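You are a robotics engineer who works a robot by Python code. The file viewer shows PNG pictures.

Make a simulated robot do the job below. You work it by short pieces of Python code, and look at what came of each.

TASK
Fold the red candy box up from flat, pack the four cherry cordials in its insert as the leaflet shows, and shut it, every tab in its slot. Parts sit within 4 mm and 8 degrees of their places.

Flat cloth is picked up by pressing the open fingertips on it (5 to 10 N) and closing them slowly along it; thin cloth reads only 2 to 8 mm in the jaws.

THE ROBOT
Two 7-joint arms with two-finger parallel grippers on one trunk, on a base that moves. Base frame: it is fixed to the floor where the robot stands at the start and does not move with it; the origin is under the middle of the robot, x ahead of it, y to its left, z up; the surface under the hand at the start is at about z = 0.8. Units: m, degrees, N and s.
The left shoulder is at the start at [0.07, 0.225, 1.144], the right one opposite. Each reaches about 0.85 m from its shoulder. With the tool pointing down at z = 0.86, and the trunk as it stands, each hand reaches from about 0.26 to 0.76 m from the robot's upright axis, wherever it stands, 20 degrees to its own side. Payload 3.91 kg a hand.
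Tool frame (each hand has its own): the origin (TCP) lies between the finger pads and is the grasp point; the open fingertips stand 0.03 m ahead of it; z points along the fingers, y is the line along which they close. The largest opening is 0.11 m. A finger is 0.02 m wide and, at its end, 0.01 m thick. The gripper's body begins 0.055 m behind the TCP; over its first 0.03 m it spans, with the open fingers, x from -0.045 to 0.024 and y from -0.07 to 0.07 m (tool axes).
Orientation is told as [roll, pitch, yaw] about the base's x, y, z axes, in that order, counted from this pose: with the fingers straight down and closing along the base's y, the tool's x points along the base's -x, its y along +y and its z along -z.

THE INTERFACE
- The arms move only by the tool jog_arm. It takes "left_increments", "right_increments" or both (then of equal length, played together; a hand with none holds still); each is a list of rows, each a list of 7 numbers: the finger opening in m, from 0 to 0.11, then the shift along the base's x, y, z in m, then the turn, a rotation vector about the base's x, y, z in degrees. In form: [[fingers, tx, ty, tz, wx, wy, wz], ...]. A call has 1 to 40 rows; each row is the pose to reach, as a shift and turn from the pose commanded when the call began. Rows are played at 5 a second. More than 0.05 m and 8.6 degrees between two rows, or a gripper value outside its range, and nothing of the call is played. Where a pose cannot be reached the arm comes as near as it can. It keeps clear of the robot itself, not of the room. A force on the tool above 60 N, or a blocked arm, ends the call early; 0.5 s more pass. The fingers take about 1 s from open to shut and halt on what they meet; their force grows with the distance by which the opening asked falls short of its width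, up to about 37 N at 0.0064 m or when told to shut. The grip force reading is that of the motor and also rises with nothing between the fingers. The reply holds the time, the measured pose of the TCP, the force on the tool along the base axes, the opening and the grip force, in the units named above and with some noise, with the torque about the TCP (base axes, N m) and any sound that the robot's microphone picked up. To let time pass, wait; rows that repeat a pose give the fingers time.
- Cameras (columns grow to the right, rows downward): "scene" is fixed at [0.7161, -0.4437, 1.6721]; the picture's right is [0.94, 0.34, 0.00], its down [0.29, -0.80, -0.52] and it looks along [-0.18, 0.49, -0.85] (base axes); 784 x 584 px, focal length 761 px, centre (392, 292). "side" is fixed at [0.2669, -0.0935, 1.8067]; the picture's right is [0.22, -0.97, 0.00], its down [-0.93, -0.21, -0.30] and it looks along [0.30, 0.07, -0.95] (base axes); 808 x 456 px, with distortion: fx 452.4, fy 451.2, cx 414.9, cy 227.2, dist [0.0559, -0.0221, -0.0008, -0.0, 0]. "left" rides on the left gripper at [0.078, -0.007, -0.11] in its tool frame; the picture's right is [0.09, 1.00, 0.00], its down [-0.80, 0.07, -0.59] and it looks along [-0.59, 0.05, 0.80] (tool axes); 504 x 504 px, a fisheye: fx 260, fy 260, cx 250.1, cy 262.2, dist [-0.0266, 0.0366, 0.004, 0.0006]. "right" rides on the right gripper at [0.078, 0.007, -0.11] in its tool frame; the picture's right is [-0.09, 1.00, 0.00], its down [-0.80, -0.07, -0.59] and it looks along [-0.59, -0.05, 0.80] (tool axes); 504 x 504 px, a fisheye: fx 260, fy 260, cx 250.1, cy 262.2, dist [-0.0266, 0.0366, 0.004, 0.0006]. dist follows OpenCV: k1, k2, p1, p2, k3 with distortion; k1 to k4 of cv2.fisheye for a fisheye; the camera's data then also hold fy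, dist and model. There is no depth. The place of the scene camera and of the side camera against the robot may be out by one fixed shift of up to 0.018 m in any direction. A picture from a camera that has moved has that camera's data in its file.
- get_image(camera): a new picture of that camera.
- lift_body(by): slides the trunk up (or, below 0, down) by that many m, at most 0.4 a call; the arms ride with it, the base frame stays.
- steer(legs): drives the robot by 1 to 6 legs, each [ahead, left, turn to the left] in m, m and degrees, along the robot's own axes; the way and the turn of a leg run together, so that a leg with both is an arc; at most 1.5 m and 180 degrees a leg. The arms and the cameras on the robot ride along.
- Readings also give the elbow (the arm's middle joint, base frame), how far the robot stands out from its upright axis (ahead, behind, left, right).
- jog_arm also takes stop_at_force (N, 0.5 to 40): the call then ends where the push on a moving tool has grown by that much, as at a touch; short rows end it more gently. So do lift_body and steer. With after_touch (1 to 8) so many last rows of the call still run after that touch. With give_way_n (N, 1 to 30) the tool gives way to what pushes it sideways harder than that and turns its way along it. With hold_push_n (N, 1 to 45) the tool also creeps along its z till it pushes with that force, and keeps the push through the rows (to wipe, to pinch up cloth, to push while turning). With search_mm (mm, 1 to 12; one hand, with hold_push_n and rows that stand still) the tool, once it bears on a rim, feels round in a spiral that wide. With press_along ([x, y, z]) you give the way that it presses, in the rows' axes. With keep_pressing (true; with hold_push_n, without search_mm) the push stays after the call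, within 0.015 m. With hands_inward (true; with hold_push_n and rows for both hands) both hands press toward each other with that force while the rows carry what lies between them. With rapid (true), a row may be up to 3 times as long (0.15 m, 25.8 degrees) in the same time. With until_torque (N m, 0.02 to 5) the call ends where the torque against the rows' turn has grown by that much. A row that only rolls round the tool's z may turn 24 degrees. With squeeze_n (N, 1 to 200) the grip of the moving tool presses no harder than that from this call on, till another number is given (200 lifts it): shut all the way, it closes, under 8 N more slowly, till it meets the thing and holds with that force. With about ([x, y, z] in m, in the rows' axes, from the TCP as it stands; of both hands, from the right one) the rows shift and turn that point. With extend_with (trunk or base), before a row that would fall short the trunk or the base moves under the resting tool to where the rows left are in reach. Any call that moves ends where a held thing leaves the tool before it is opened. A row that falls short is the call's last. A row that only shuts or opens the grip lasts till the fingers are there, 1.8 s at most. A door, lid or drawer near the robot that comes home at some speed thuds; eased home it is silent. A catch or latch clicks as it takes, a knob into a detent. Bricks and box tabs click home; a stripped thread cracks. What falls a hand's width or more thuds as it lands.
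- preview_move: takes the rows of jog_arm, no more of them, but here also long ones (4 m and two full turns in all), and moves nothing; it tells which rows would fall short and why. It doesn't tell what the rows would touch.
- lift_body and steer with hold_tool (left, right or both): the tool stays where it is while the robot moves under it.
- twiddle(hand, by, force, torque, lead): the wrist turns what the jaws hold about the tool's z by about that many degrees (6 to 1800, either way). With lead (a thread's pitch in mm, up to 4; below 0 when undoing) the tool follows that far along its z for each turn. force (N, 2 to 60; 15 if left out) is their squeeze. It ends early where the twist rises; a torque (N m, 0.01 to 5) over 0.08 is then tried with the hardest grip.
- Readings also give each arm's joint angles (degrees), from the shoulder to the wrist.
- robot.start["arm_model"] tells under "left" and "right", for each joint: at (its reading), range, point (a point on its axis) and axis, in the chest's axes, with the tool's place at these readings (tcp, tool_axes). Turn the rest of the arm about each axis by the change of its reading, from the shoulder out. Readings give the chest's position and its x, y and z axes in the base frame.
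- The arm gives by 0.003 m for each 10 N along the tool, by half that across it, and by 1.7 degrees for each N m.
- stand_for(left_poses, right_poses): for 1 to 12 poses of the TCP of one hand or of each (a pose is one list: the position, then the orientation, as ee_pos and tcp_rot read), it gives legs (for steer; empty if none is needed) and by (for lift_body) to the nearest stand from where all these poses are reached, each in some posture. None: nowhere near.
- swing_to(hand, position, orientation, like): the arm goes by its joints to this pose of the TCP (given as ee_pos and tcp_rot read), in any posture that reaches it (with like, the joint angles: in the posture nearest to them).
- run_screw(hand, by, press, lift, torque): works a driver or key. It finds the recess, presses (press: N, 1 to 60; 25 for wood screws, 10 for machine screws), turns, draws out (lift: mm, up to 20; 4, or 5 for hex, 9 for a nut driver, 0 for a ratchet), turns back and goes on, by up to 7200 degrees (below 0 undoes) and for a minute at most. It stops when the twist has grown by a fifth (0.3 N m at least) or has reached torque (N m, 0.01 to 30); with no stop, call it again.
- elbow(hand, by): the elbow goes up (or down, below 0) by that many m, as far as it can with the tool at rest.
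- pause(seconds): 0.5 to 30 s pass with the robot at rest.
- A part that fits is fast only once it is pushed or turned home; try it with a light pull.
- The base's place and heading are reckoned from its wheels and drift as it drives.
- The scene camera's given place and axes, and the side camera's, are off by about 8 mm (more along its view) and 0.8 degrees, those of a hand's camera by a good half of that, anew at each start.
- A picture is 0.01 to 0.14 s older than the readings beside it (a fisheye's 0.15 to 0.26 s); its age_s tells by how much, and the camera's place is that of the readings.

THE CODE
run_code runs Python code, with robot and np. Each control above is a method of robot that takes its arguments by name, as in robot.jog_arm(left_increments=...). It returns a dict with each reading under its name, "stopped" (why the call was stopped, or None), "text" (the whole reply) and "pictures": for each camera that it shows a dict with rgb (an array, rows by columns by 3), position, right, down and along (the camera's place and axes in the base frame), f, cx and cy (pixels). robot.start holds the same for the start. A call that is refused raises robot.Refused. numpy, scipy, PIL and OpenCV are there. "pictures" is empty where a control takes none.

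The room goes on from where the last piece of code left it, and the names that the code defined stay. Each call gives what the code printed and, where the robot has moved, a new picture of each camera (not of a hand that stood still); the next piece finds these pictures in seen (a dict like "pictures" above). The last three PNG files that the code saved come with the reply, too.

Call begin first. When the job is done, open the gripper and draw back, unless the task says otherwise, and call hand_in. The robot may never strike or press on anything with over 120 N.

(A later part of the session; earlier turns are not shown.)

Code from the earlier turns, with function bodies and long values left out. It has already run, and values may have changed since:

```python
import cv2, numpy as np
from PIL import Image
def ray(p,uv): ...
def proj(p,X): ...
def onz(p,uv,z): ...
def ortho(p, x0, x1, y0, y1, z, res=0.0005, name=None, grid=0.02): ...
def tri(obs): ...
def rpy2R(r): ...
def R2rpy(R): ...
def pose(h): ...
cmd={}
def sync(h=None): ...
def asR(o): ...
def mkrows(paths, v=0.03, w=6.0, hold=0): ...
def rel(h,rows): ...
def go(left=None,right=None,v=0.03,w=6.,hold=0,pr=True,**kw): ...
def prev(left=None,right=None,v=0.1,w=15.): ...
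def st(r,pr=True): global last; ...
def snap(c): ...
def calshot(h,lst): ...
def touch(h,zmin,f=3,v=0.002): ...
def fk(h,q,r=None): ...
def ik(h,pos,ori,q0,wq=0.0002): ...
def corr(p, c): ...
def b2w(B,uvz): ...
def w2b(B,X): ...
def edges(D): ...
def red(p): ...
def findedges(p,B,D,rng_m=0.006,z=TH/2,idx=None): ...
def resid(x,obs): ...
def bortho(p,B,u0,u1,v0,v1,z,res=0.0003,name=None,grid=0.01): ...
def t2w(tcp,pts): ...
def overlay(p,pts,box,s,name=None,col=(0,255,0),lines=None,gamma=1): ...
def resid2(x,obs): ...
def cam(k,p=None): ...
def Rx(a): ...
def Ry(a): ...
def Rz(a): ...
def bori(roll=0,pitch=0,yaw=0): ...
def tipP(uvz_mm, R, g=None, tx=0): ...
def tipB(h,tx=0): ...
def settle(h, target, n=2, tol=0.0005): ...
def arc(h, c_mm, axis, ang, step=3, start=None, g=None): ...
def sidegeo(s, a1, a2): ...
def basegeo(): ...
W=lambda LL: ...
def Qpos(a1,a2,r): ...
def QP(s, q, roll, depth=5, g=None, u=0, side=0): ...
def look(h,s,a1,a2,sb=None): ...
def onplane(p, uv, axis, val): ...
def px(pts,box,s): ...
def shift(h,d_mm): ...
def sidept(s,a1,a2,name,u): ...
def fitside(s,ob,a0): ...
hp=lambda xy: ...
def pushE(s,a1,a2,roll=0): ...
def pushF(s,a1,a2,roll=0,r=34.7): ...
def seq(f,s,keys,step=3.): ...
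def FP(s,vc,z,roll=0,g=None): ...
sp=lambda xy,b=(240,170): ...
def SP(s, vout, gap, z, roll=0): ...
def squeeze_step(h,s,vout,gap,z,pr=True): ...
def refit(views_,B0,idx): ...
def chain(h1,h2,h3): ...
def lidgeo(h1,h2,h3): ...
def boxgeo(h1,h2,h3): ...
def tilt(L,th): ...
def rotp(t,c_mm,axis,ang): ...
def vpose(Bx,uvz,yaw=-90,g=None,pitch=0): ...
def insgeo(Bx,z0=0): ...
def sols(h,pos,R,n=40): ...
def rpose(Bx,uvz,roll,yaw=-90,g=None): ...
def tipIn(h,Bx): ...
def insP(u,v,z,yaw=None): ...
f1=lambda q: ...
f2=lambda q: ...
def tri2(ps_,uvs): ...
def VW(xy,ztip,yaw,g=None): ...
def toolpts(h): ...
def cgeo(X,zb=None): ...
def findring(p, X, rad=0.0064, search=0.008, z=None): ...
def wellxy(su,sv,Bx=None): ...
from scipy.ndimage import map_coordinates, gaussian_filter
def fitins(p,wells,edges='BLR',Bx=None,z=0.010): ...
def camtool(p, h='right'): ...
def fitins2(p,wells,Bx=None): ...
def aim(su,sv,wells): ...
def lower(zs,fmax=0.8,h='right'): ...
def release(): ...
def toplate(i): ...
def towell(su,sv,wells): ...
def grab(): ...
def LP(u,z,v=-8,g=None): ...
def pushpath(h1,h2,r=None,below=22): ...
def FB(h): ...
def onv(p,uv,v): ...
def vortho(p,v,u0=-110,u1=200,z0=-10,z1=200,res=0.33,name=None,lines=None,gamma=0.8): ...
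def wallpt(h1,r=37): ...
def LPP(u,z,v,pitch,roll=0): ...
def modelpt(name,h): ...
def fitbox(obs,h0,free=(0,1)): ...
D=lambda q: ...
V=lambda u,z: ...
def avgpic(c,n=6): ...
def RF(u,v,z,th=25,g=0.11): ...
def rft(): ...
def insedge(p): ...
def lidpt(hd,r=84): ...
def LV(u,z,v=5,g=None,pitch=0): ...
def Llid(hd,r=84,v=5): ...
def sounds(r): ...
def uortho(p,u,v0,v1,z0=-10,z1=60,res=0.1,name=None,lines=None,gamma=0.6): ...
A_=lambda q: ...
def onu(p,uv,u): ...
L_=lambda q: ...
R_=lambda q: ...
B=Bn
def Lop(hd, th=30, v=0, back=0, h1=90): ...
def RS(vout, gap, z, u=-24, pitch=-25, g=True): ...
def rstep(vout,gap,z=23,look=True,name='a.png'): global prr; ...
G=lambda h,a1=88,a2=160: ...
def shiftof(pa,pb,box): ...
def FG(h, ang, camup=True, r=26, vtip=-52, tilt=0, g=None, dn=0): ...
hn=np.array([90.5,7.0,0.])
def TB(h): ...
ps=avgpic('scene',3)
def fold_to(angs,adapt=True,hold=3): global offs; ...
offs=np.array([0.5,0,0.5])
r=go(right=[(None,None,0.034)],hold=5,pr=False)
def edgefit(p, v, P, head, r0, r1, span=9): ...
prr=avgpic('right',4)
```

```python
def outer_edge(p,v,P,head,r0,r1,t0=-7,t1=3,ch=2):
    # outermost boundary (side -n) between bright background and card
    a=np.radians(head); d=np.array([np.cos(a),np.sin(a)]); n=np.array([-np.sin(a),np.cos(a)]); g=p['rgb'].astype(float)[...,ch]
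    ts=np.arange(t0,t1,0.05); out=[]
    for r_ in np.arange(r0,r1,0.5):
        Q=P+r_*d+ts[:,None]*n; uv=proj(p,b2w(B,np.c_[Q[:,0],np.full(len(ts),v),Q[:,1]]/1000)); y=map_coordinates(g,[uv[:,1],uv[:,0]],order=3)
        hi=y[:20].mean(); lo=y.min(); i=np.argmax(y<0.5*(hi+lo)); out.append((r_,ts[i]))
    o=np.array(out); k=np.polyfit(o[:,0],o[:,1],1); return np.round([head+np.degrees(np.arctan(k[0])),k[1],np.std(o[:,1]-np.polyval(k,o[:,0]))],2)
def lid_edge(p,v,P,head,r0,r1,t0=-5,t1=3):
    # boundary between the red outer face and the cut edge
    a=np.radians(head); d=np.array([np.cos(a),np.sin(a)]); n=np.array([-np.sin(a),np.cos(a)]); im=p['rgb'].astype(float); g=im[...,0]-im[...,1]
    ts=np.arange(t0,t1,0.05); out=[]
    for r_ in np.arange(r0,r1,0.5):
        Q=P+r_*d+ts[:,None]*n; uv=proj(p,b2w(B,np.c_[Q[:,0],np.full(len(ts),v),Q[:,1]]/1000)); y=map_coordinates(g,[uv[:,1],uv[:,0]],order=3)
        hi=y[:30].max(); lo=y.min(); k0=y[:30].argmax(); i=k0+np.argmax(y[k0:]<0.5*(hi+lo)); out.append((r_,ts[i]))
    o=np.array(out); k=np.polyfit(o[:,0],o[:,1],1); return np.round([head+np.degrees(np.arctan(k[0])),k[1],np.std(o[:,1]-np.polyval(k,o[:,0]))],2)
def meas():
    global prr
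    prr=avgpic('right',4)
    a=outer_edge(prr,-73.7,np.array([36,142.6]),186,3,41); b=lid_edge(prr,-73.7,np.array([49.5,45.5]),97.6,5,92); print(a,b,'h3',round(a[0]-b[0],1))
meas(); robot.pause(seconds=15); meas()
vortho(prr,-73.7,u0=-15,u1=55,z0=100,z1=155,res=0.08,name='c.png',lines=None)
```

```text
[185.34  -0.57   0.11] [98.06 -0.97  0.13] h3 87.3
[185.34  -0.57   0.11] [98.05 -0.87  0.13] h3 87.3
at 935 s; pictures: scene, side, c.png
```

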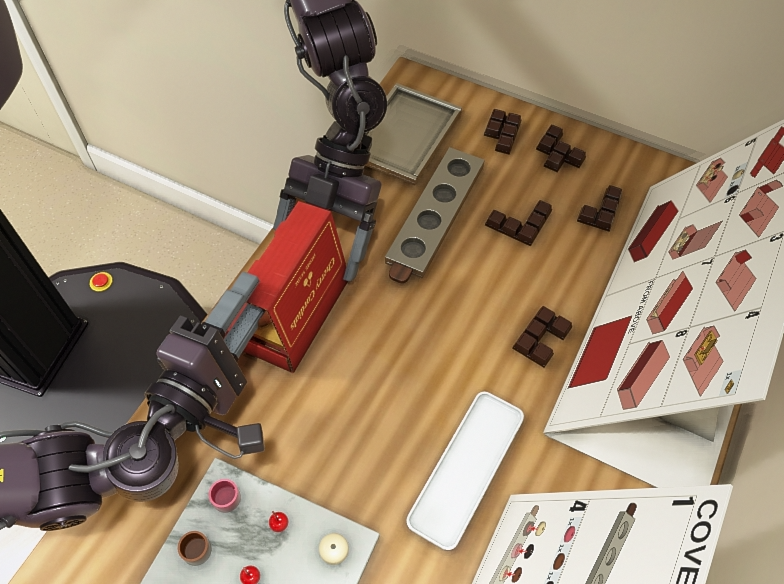

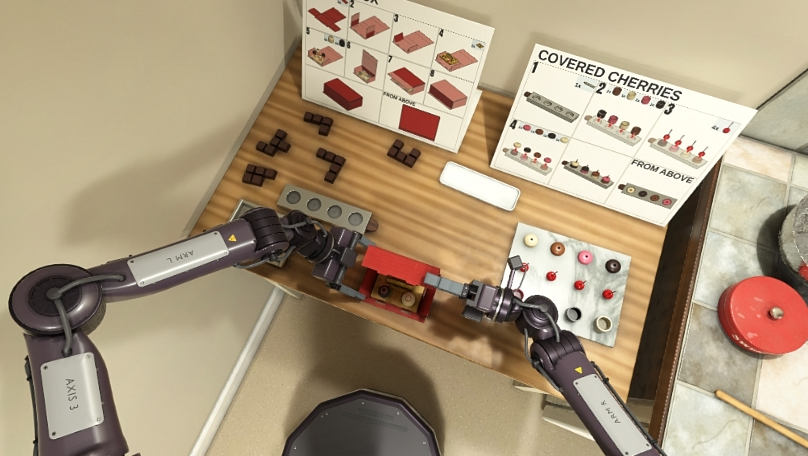

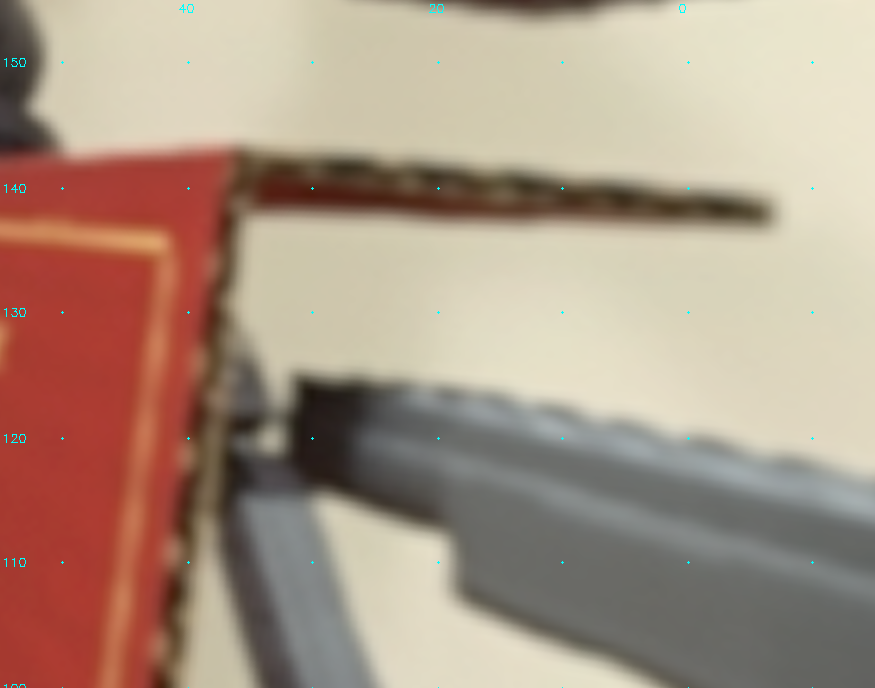

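```python
r=fold_to([87.8],adapt=False)
r=go(right=[(None,None,0.007)],hold=4,pr=False)
r=go(right=[(None,None,0.0)],hold=6,squeeze_n=18,pr=False); print(FB('right'),FB('left'))
r=fold_to([102,114,122,128])
robot.pause(seconds=0.5)
r=fold_to([110,94],hold=1)
r=go(right=[(None,None,0.008)],hold=4,pr=False,squeeze_n=200)
r=go(right=[(None,None,0.034)],hold=5,pr=False); print(FB('right'),r['right_grip_width'],sounds(r))
r=fold_to([90],adapt=False)
prr=avgpic('right',4)
a=outer_edge(prr,-73.7,np.array([36,142.6]),190,3,41); b=lid_edge(prr,-73.7,np.array([49.5,45.5]),97.6,5,92); print(a,b,'h3',round(a[0]-b[0],1))
vortho(prr,-73.7,u0=-15,u1=55,z0=100,z1=155,res=0.08,name='c.png',lines=None)
```

```text
87.8 off [0.5 0.  0.8] FR [-0.1 -0.1  0.1] TR [0.04 0.01 0.01] FL [ 0.4 -0.   2.9] w 0.034 None []
[-0.2  1.1  0. ] [ 0.2 -0.7  3.2]
102 off [0.5 0.  0.8] FR [-0.4 -0.4  0.2] TR [-0.01  0.03  0.02] FL [ 0.1 -0.   3.3] w 0.0021 None []
114 off [0.5 0.  0.8] FR [-0.8 -0.9  2.6] TR [ 0.   -0.03  0.  ] FL [ 0.3 -0.5  2.2] w 0.0021 None []
122 off [0.4 0.  1.1] FR [-0.9  0.7  0. ] TR [-0.08  0.08  0.04] FL [ 0.3 -0.5  2.6] w 0.0021 None []
128 off [0.4 0.  1. ] FR [-0.9  0.9 -0.5] TR [0.02 0.05 0.  ] FL [ 0.6 -1.2  2.8] w 0.0021 None []
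110 off [0.5 0.  0.8] FR [ 1.2 -1.   0.9] TR [-0.17  0.01  0.18] FL [0.5 0.7 4. ] w 0.0021 None []
94 off [0.5 0.  0.8] FR [-0.2 -0.5  0.6] TR [ 0.05 -0.03 -0.04] FL [-0.2  1.4  4.4] w 0.0021 None []
[ 0.2  0.1 -0.1] 0.0343 []
90 off [0.5 0.  0.8] FR [-0.2  0.1  0. ] TR [ 0.01 -0.02 -0.02] FL [ 0.4 -0.   2.7] w 0.0343 None []
[190.92  -1.44   0.1 ] [97.53 -0.39  0.16] h3 93.4
at 955 s; pictures: scene, side, c.png
```

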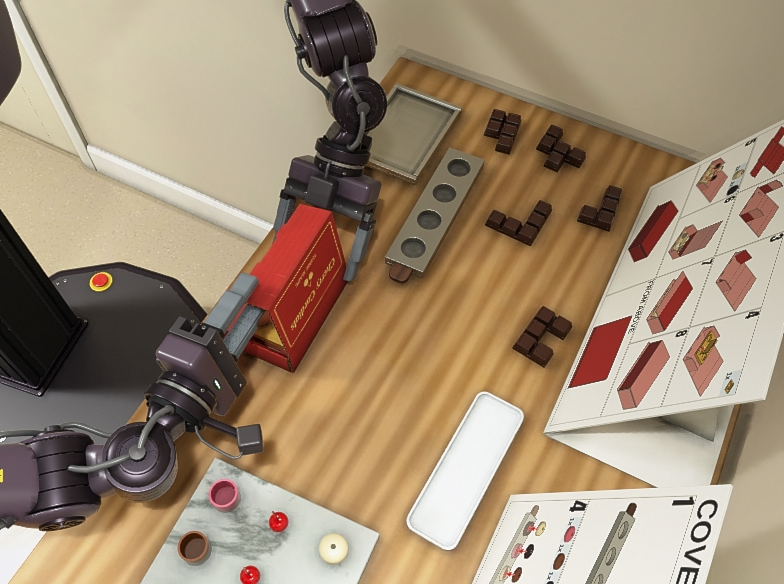

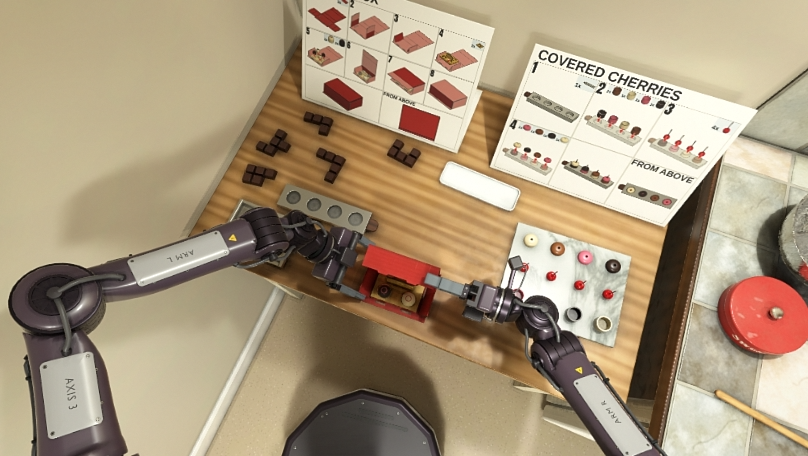

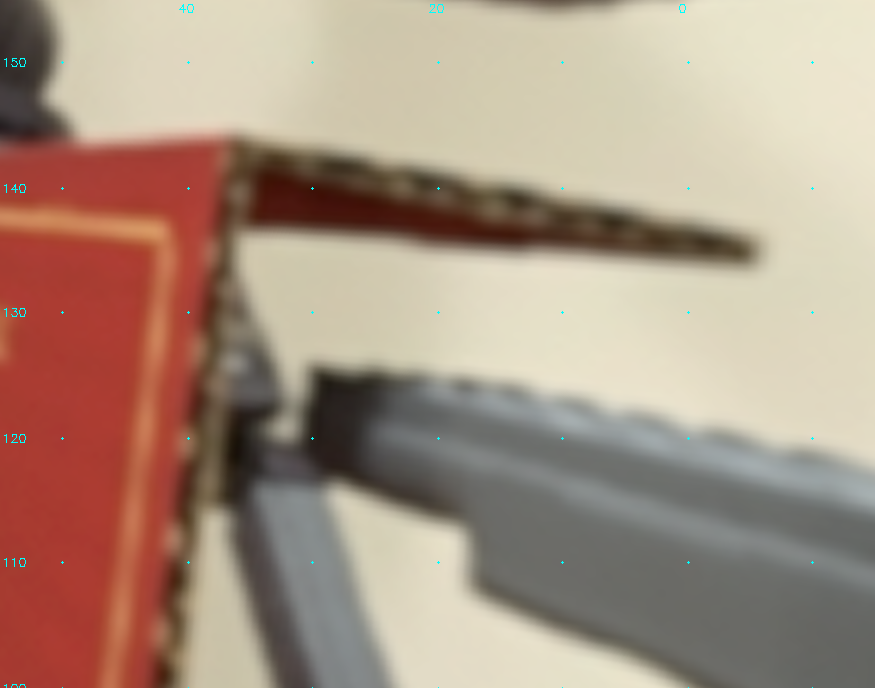

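```python
hn=np.array([90.5,7.0,93.4])
def RV(u,z,v=-5,g=None,pitch=0): return vpose(B,(u,v,z),yaw=90,g=g,pitch=pitch)
def Rlid(hd,r=84,v=-5):
    u,z=lidpt(hd,r); return RV(u+8.5,z-0.8,v)
p1=[FG(hn,90,False,vtip=-105,r=28)]
p2=[FG(hn,0,False,vtip=-110,g=0.0),RV(45,165,-125),RV(70,150,-60),RV(66,130,-5)]
prev(right=p1+p2+[Rlid(h) for h in (97,110,125,140,155,170,181)])
r=go(right=p1,v=0.01,stop_at_force=3)
r=go(right=p2,v=0.015,w=7,hold=2)
ps=cam('scene'); overlay(ps,None,(200,170,400,390),4,'a.png',lines=G(hn))
print(tipB('right'))
```

```text
every row is in reach
L [0.4442 0.0708 0.8399] [  0.3 -40.1 -96.3] F [0.9 0.5 3.4] T [-0.04 -0.09  0.  ] w 0.0966 g 12.8 q [  96   37 -122   88  -29   32   56] el [0.24 0.39 1.18]
R [ 0.4269 -0.1516  0.9398] [-90.2   7.6 173.8] F [-0.6 -0.1  0. ] T [ 0.   -0.02  0.02] w 0.0343 g 0.0 q [  76   64 -112   92   24   56  -21] el [ 0.13 -0.49  1.12]
t 957.1 stopped None ["right joints allow a turn about the tool's z of: [250.0, -170.0]"]
L [0.4449 0.0713 0.841 ] [  0.4 -40.3 -96.4] F [-0.2 -0.6  3.2] T [-0.06 -0.09  0.  ] w 0.0966 g 13.3 q [  97   38 -122   89  -30   32   56] el [0.24 0.39 1.18]
R [ 0.4965 -0.0304  0.96  ] [ 0.   0.3 84.2] F [ 0.1  0.1 -0.2] T [ 0.01 -0.01  0.  ] w 0.0 g 27.1 q [ 115    1 -124   66  -71   36   69] el [ 0.27 -0.22  1.28]
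t 965.4 stopped None ["right joints allow a turn about the tool's z of: [110.0, -260.0]"]
[ 64.6  -6.6 129.7]
at 965 s; pictures: scene, right, side, a.png
```

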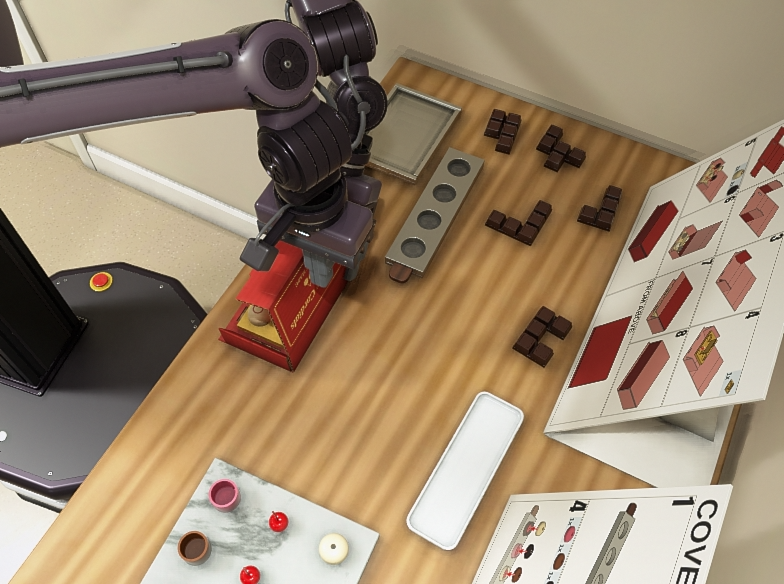

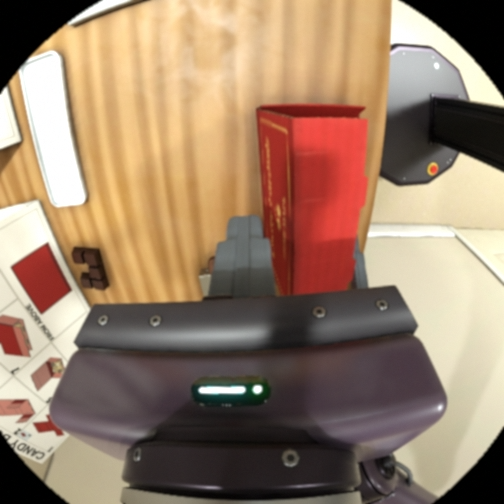

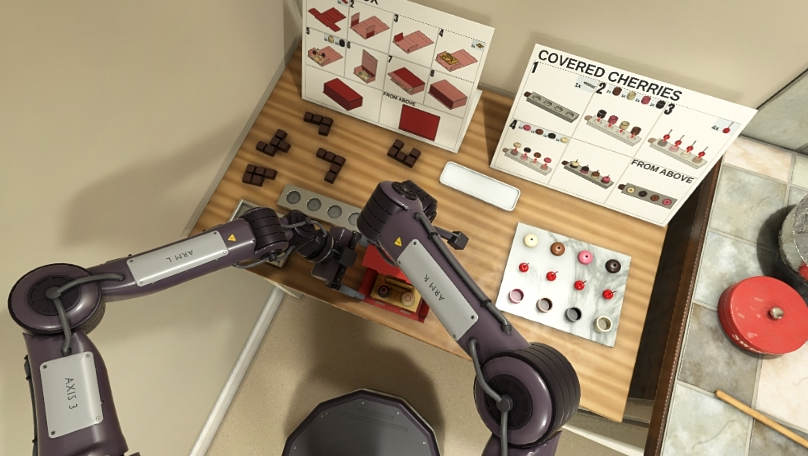

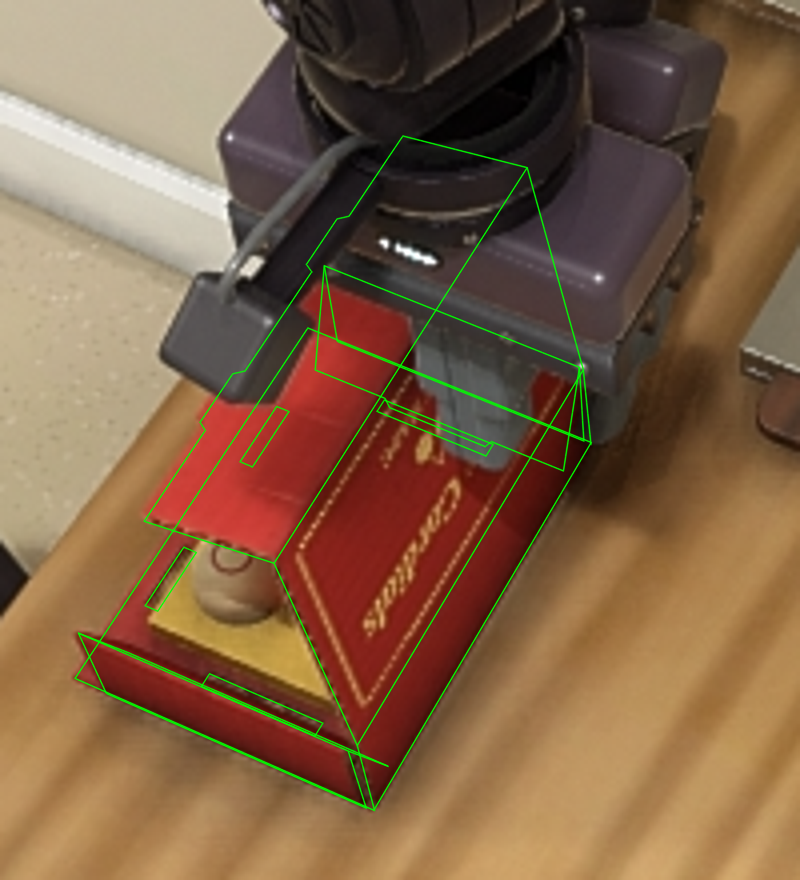

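```python
print('insert edge',insedge(avgpic('scene',3)))
r=go(right=[Rlid(95)],v=0.004,pr=False,stop_at_force=4)
for hd in (102,110,118,126,134,142,150):
    r=go(right=[Rlid(hd-4),Rlid(hd)],v=0.004,hold=2,pr=False,stop_at_force=4)
    print(hd,tipB('right'),FB('right'),FB('left'),r['stopped'],sounds(r))
    if r['stopped']: break
ps=cam('scene'); pl=cam('left')
overlay(ps,None,(200,190,380,390),4,'a.png',lines=G((90.5,59.5,93.4)))
overlay(pl,None,(120,170,380,340),3.4,'b.png',lines=G((90.5,59.5,93.4)),gamma=0.8)
```

```text
insert edge (np.float64(-44.6), np.float64(-49.8))
102 [ 40.4  -4.8 128.2] [ 0.   0.2 -0.3] [-0.1 -0.6  2.8] None []
110 [ 29.6  -3.5 124.9] [ 0.3  0.2 -0.7] [ 0.1 -0.4  2.4] None []
118 [ 19.5  -6.3 120.1] [ 0.6 -0.4  0.1] [ 0.1 -0.5  3.2] None []
126 [  9.3  -4.9 113.8] [0.6 0.  0. ] [-0.5 -0.9  3.5] None []
134 [  0.5  -6.  105.9] [ 0.9 -0.5  0.6] [-0.2 -0.4  3.3] None []
142 [-8.1 -5.5 97.8] [ 0.7 -0.3  0.6] [-0.5 -0.1  3.5] None []
150 [-15.5  -5.   87.8] [1.  0.9 0.7] [-0.5 -0.5  3. ] None []
at 977 s; pictures: scene, right, side, a.png, b.png
```

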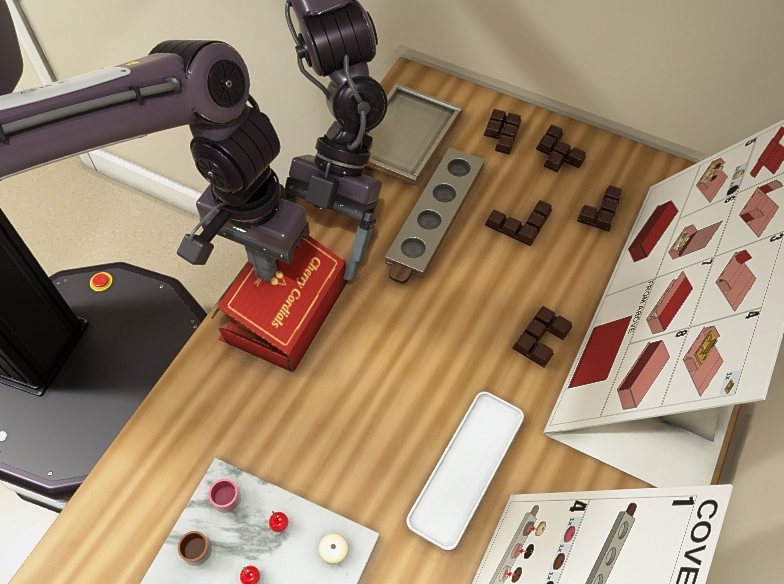

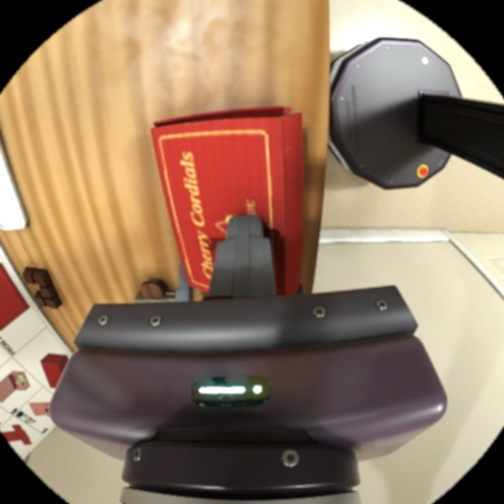

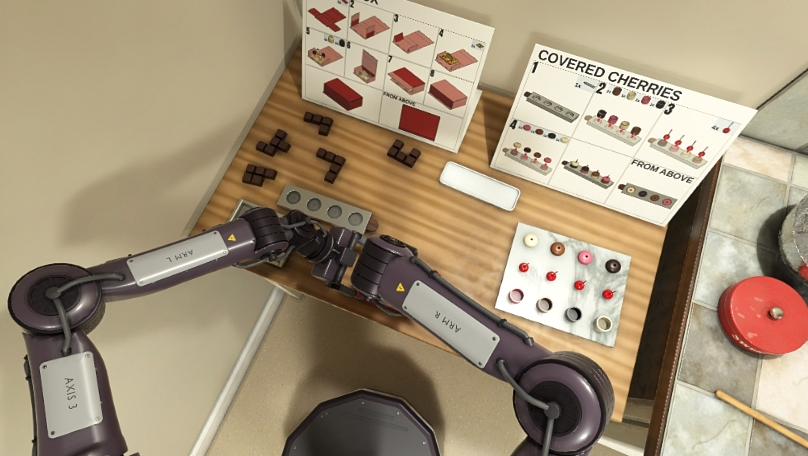

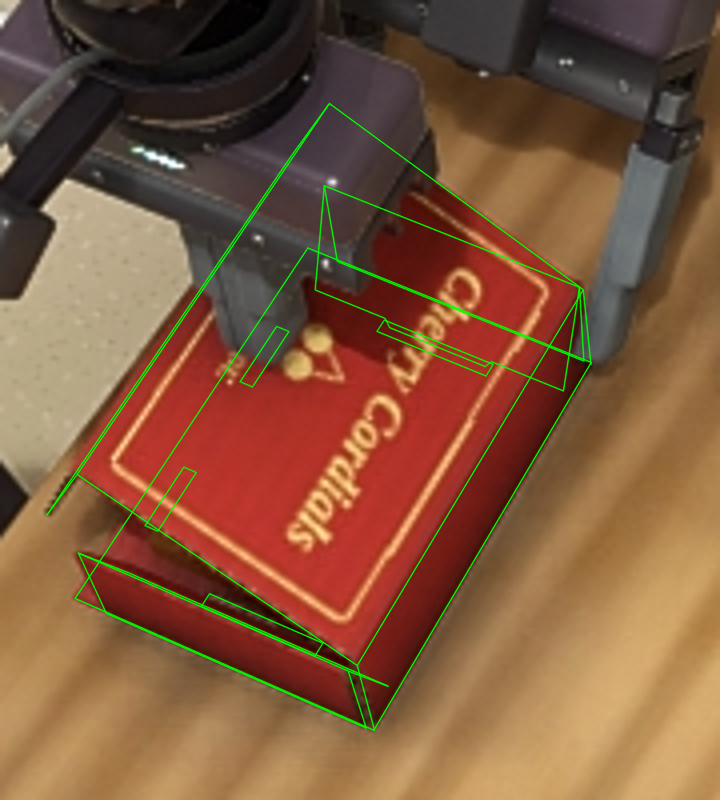

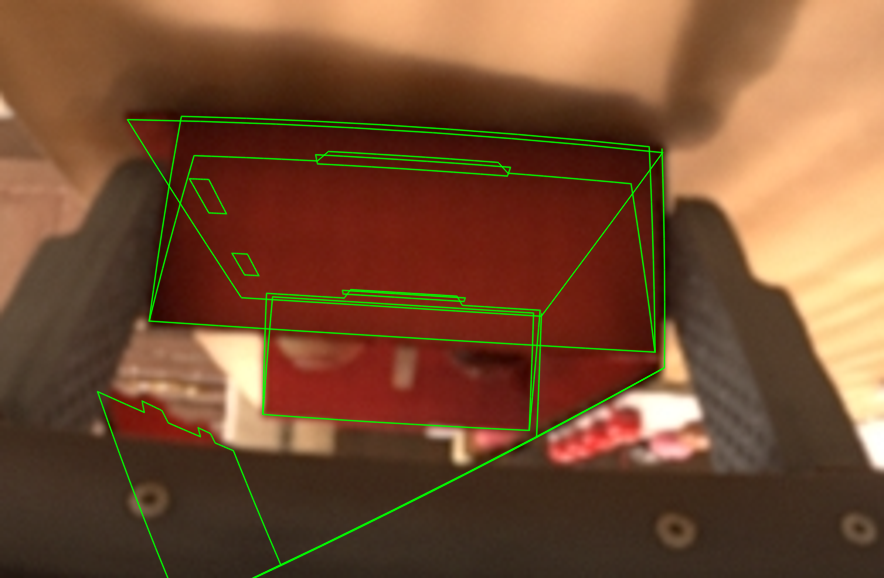

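```python
r=go(right=[Rlid(155)],v=0.003,hold=2,pr=False,stop_at_force=4); print(tipB('right'),FB('right'),FB('left'))
r=go(left=[(None,None,0.11)],hold=6,squeeze_n=200,pr=False); print(FB('right'),FB('left'),sounds(r),r['left_grip_width'])
r=go(left=[QP(1,[92,42],-40,0,u=2.0)],v=0.005,hold=2,stop_at_force=4); print(FB('right'),FB('left'),sounds(r))
ps=cam('scene'); pl=avgpic('left',3)
overlay(ps,None,(200,190,380,390),4,'a.png',lines=G((91.5,63.5,93.4)))
overlay(pl,None,(140,150,340,300),4.4,'b.png',lines=G((91.5,63.5,93.4)),gamma=0.7)
```

```text
[-18.8  -3.7  81.5] [0.4 0.1 1. ] [-0.5 -0.3  3. ]
[ 0.2 -0.2  0.8] [0.1 0.1 0.6] [] 0.1099
L [0.4453 0.0939 0.8665] [  0.  -39.8 -96.3] F [ 0.  -0.2  0. ] T [ 0.03  0.01 -0.03] w 0.1099 g 0.0 q [ 101   41 -122   90  -33   35   55] el [0.22 0.41 1.2 ]
R [ 0.414  -0.0186  0.9118] [ 0.1  0.3 84.2] F [-0.1 -0.7  0.7] T [ 0.01 -0.01 -0.01] w 0.0 g 27.2 q [ 112   10 -117   89  -68   22   84] el [ 0.27 -0.26  1.27]
t 983.2 stopped None ["left joints allow a turn about the tool's z of: [240.0, -130.0]"]
[ 0.  -0.7  0.7] [ 0.  -0.2  0. ] []
at 984 s; pictures: scene, right, left, side, a.png, b.png
```

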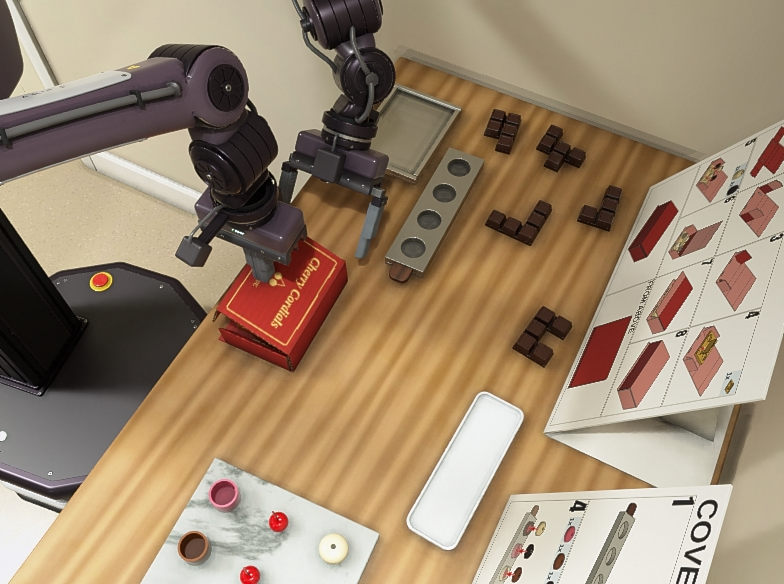

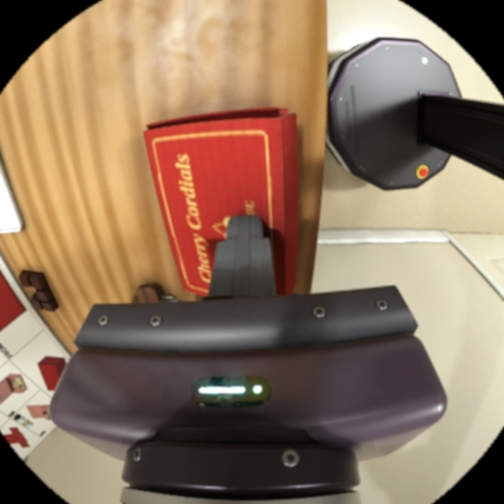

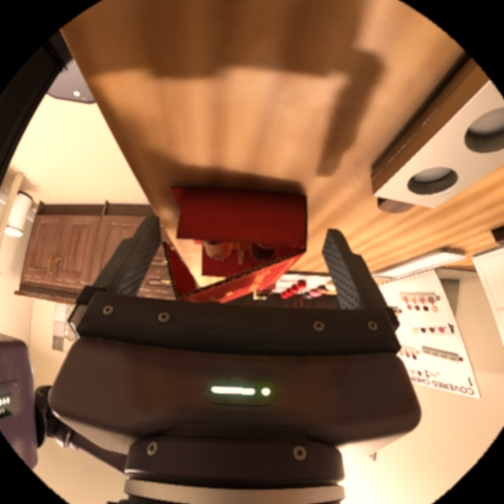

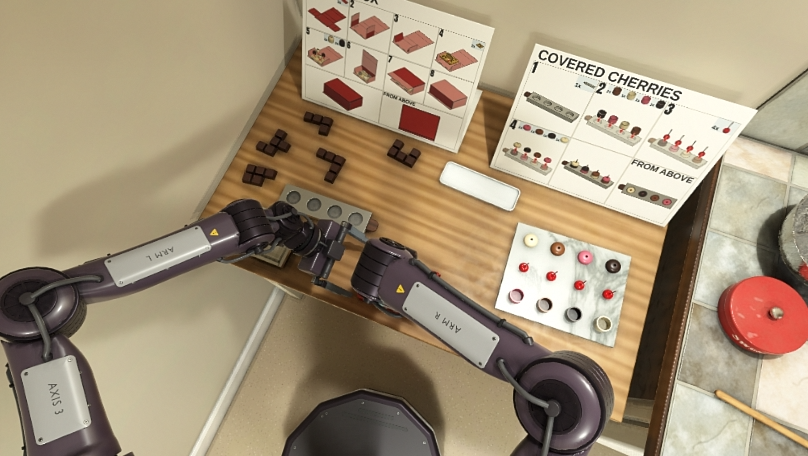

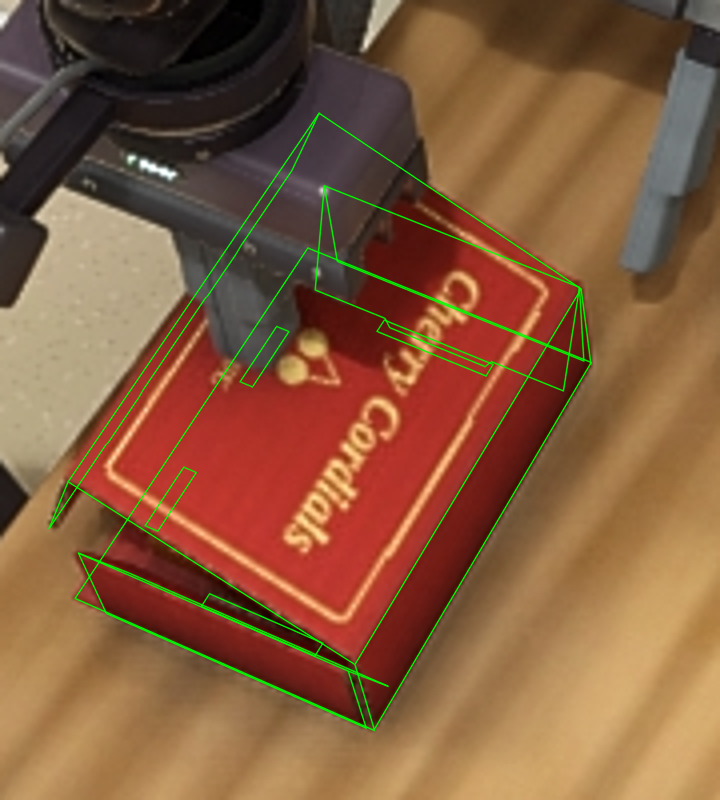

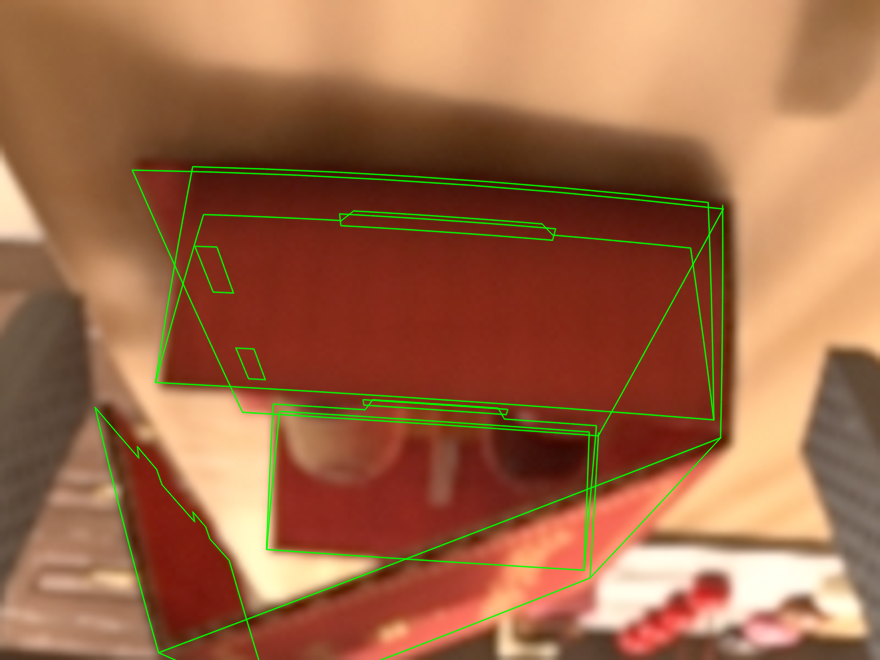

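```python
path=[QP(1,[96,44],-38,0,g=0.05,u=-30),QP(1,[92,40],-35,0,g=0.0,u=-82),QP(1,[62,16],-35,0,u=-82)]
prev(left=path)
r=go(left=path,v=0.01,hold=3,stop_at_force=4)
pl=avgpic('left',4)
print(np.round(w2b(B,pl['position'])*1000,1))
overlay(pl,None,(230,150,400,300),5.2,'a.png',gamma=0.6)
overlay(pl,None,(230,150,400,300),5.2,'b.png',lines=G((91,64,93.4))+insgeo(B,0.002)[:1],gamma=0.6)
```

```text
every row is in reach
L [0.3593 0.0707 0.8415] [  0.  -35.2 -96. ] F [-0.1  0.1  0.2] T [-0.01  0.05 -0.02] w 0.0 g 28.7 q [ 100   45 -123  109  -34   18   60] el [0.21 0.42 1.19]
R [ 0.414  -0.0184  0.9118] [ 0.1  0.3 84.2] F [-0.1  0.2  0.8] T [ 0.01 -0.01 -0.02] w 0.0 g 27.7 q [ 112   10 -117   89  -68   22   84] el [ 0.27 -0.26  1.27]
t 989.9 stopped None ["left joints allow a turn about the tool's z of: [240.0, -120.0]"]
[[-85.6 217.6  87.7]]
at 991 s; pictures: scene, left, side, a.png, b.png
```

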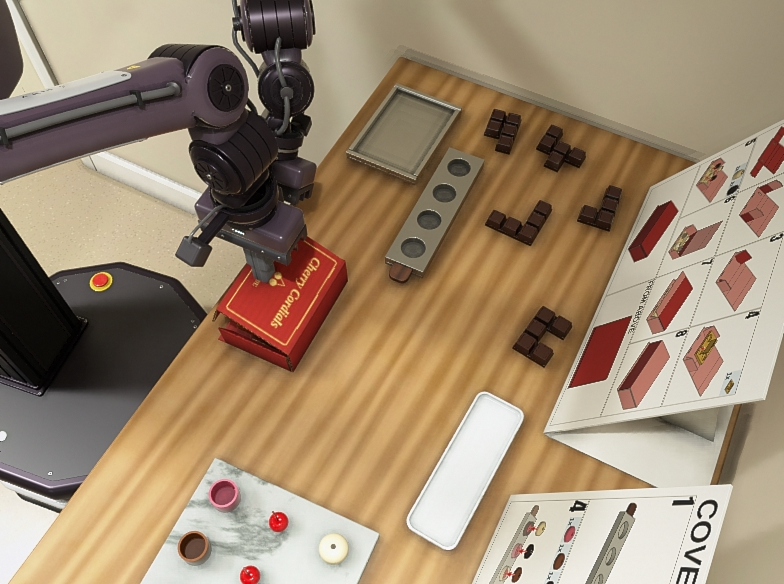

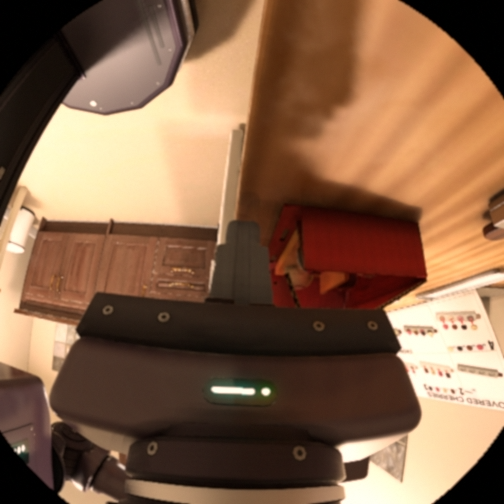

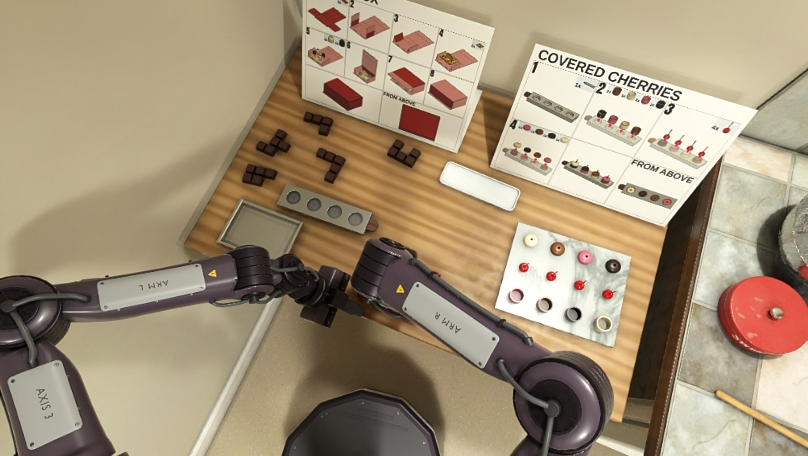

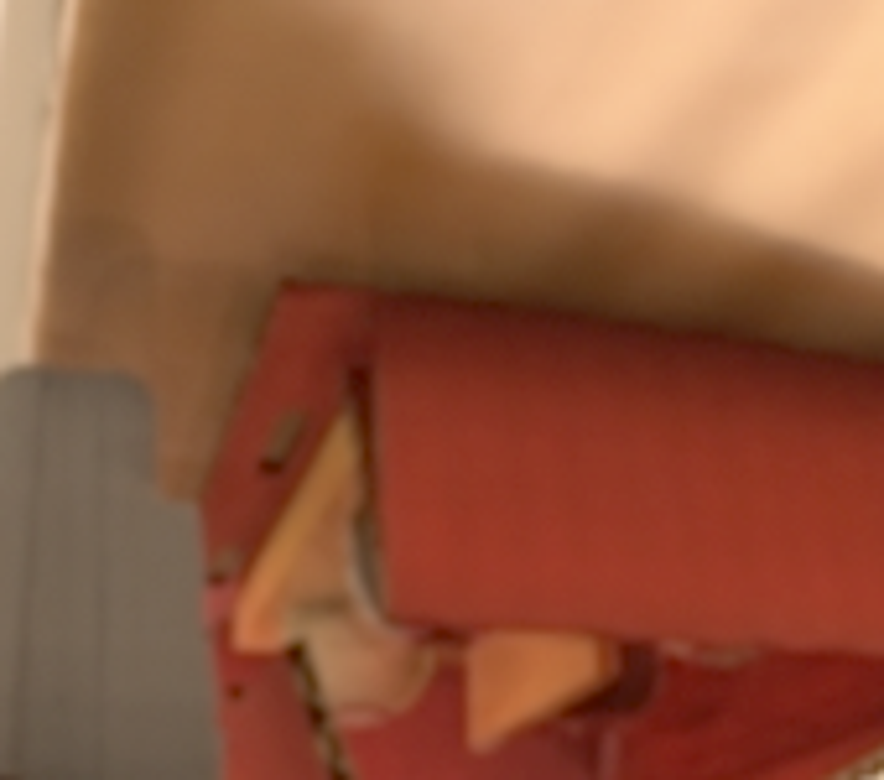

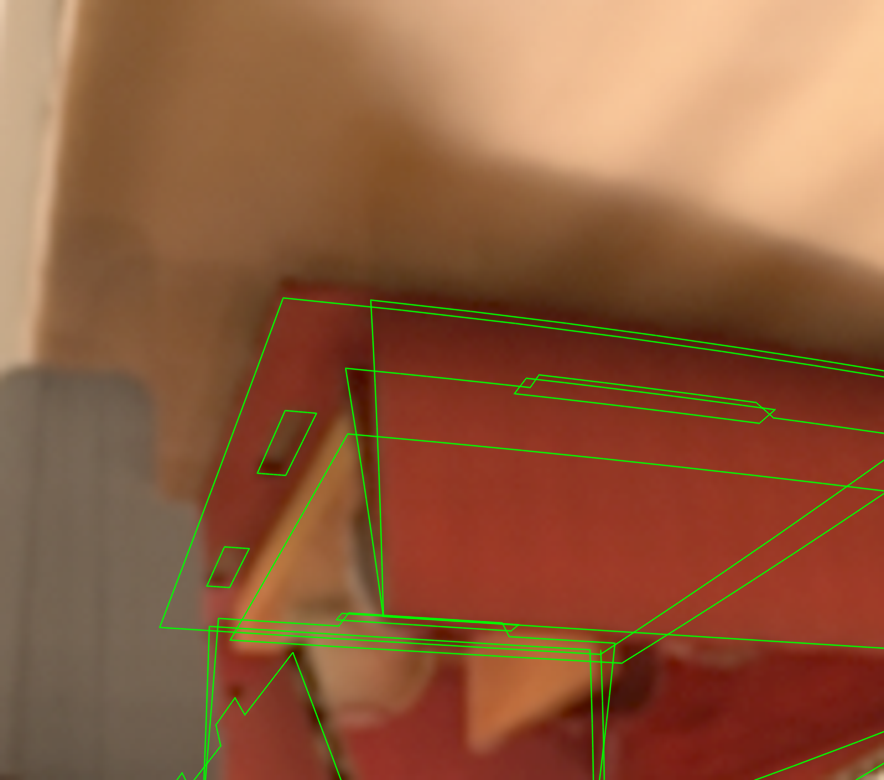

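```python
for hd in (160,165,169,172,174,176):
    r=go(right=[Rlid(hd)],v=0.002,hold=3,pr=False,stop_at_force=3)
    print(hd,tipB('right'),FB('right'),r['stopped'],sounds(r))
    if r['stopped']: break
pl=avgpic('left',4); ps=cam('scene')
a=overlay(pl,None,(255,190,335,295),6,None,gamma=0.55)
b=overlay(pl,None,(255,190,335,295),6,None,lines=G((91,85,93.4)),gamma=0.55)
Image.fromarray(np.hstack([a,b])).save('a.png')
vortho(pl,73.7,u0=-70,u1=60,z0=-5,z1=65,res=0.14,name='b.png',lines=[chain(91,85,93.4)],gamma=0.55)
overlay(ps,None,(200,190,380,390),4,'c.png',lines=G((91,85,93.4)))
```

```text
160 [-20.7  -4.6  74.2] [0.1 0.1 0.5] None []
165 [-22.9  -5.2  68.1] [0.4 0.1 0.8] None []
169 [-24.2  -5.   62.4] [ 0.5 -0.4  0.8] None []
172 [-26.3  -4.8  58. ] [ 1.  -0.1  0.6] None []
174 [-26.5  -6.3  53.2] [-0.9  0.1  0.9] None []
176 [-26.5  -4.4  51.4] [ 0.8 -0.1  0.7] None []
at 1001 s; pictures: scene, right, side, a.png, b.png, c.png
```

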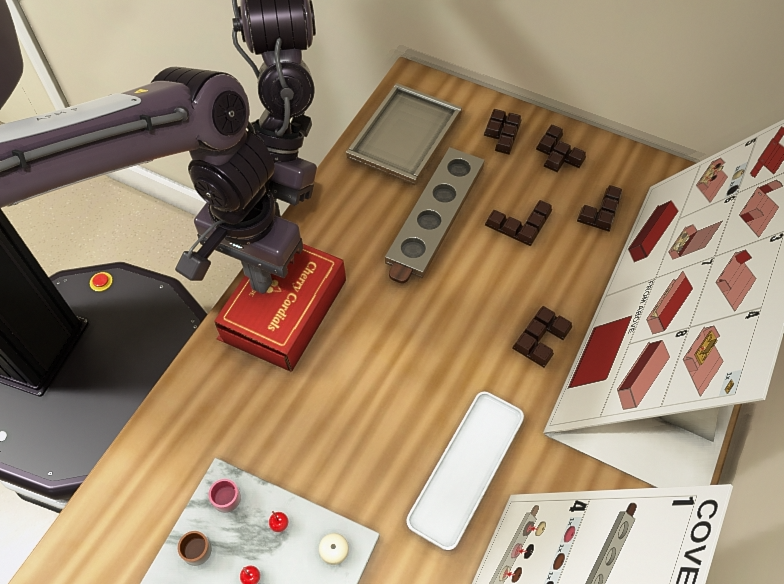

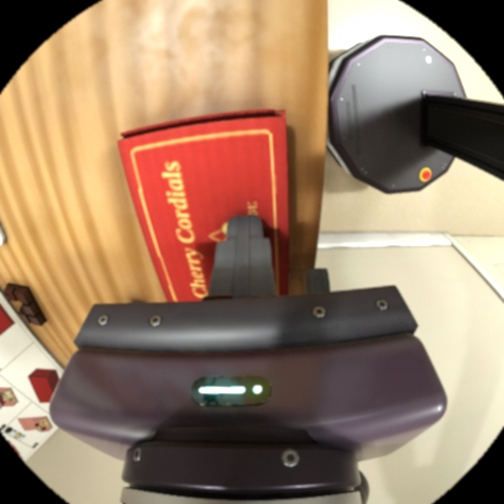

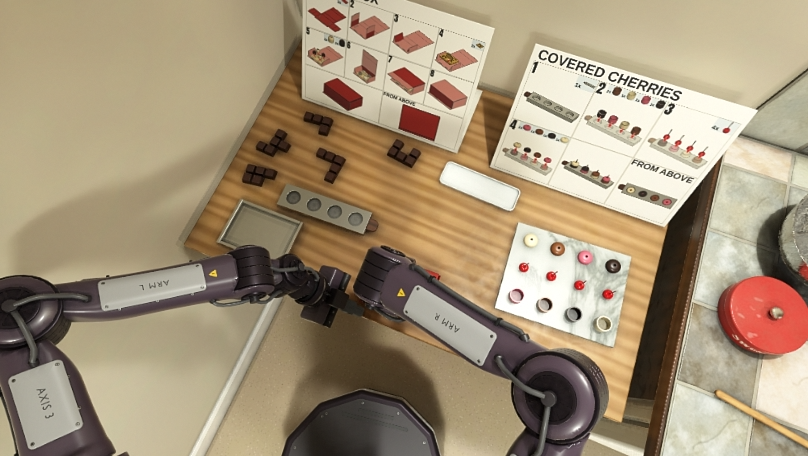

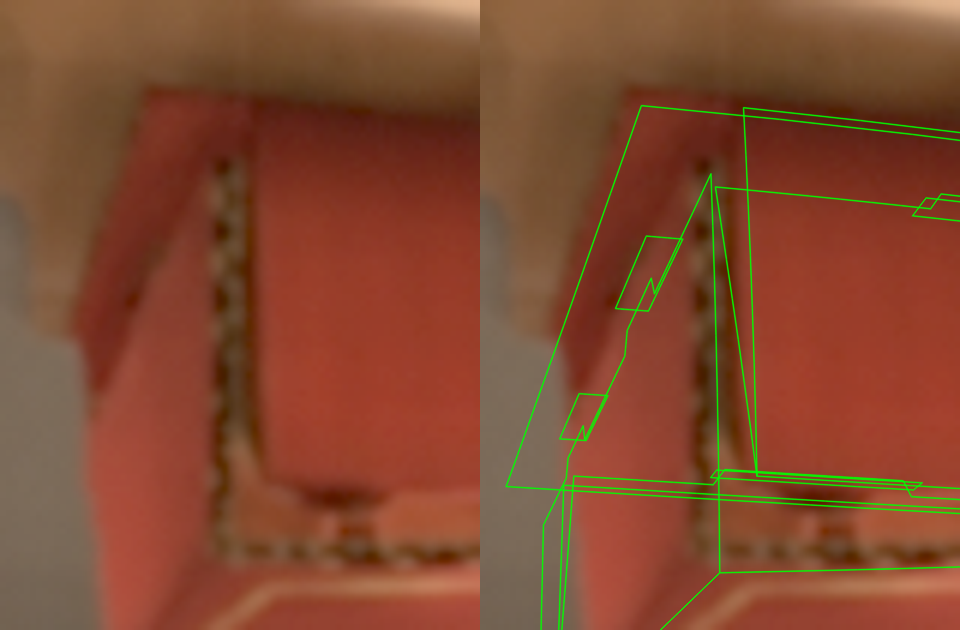

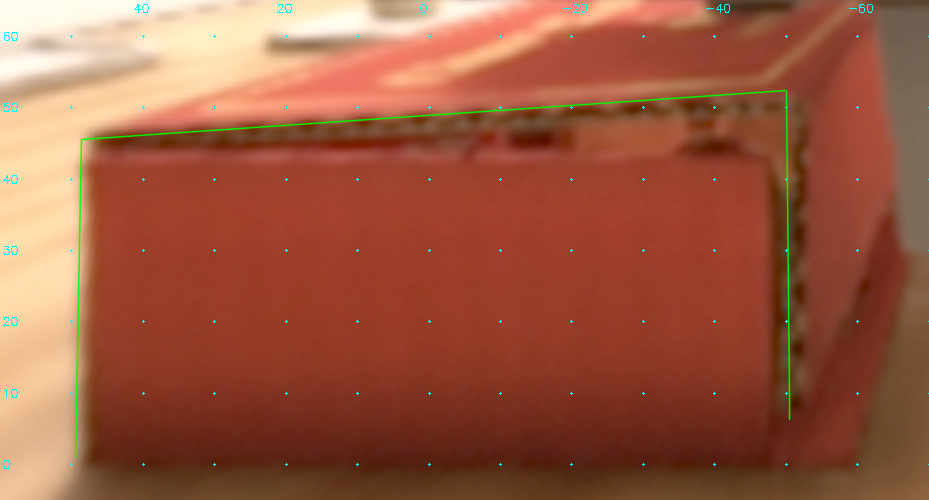

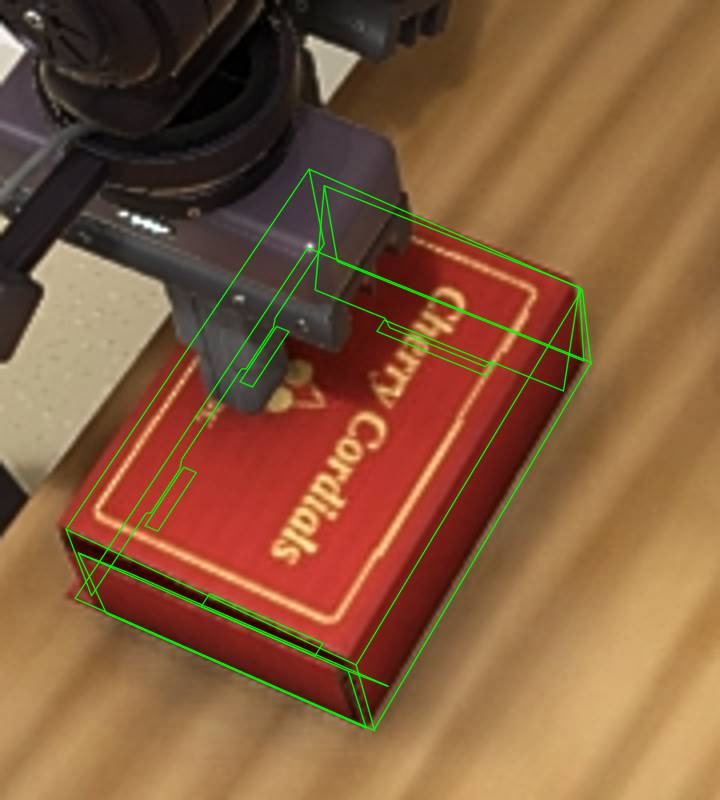

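```python
heard=[]
for i in range(9):
    r=go(right=[shift('right',(0,0,-0.8))],v=0.0004,hold=3,pr=False)
    F=FB('right'); s=sounds(r); heard+=s
    print(i,np.round(w2b(B,cmd['right'][0])[0]*1000-[0,0,30],1),tipB('right'),F,r['stopped'],s)
    if s or r['stopped'] or F[2]>2.6: break
pl=avgpic('left',4); ps=cam('scene')
overlay(pl,None,(255,190,335,295),7,'a.png',gamma=0.55)
vortho(pl,73.7,u0=-70,u1=60,z0=-5,z1=65,res=0.14,name='b.png',gamma=0.55)
overlay(ps,None,(200,230,360,390),5,'c.png')
```

```text
0 [-25.7  -5.   50.8] [-26.2  -4.5  50.9] [-0.5  0.3  1.1] None []
1 [-25.7  -5.   50. ] [-25.8  -4.7  49.9] [ 0.  -0.8  0.7] None []
2 [-25.7  -5.   49.2] [-26.2  -4.4  48.9] [0.2 0.2 0.2] None ['heard: click, click']
at 1006 s; pictures: scene, side, a.png, b.png, c.png
```

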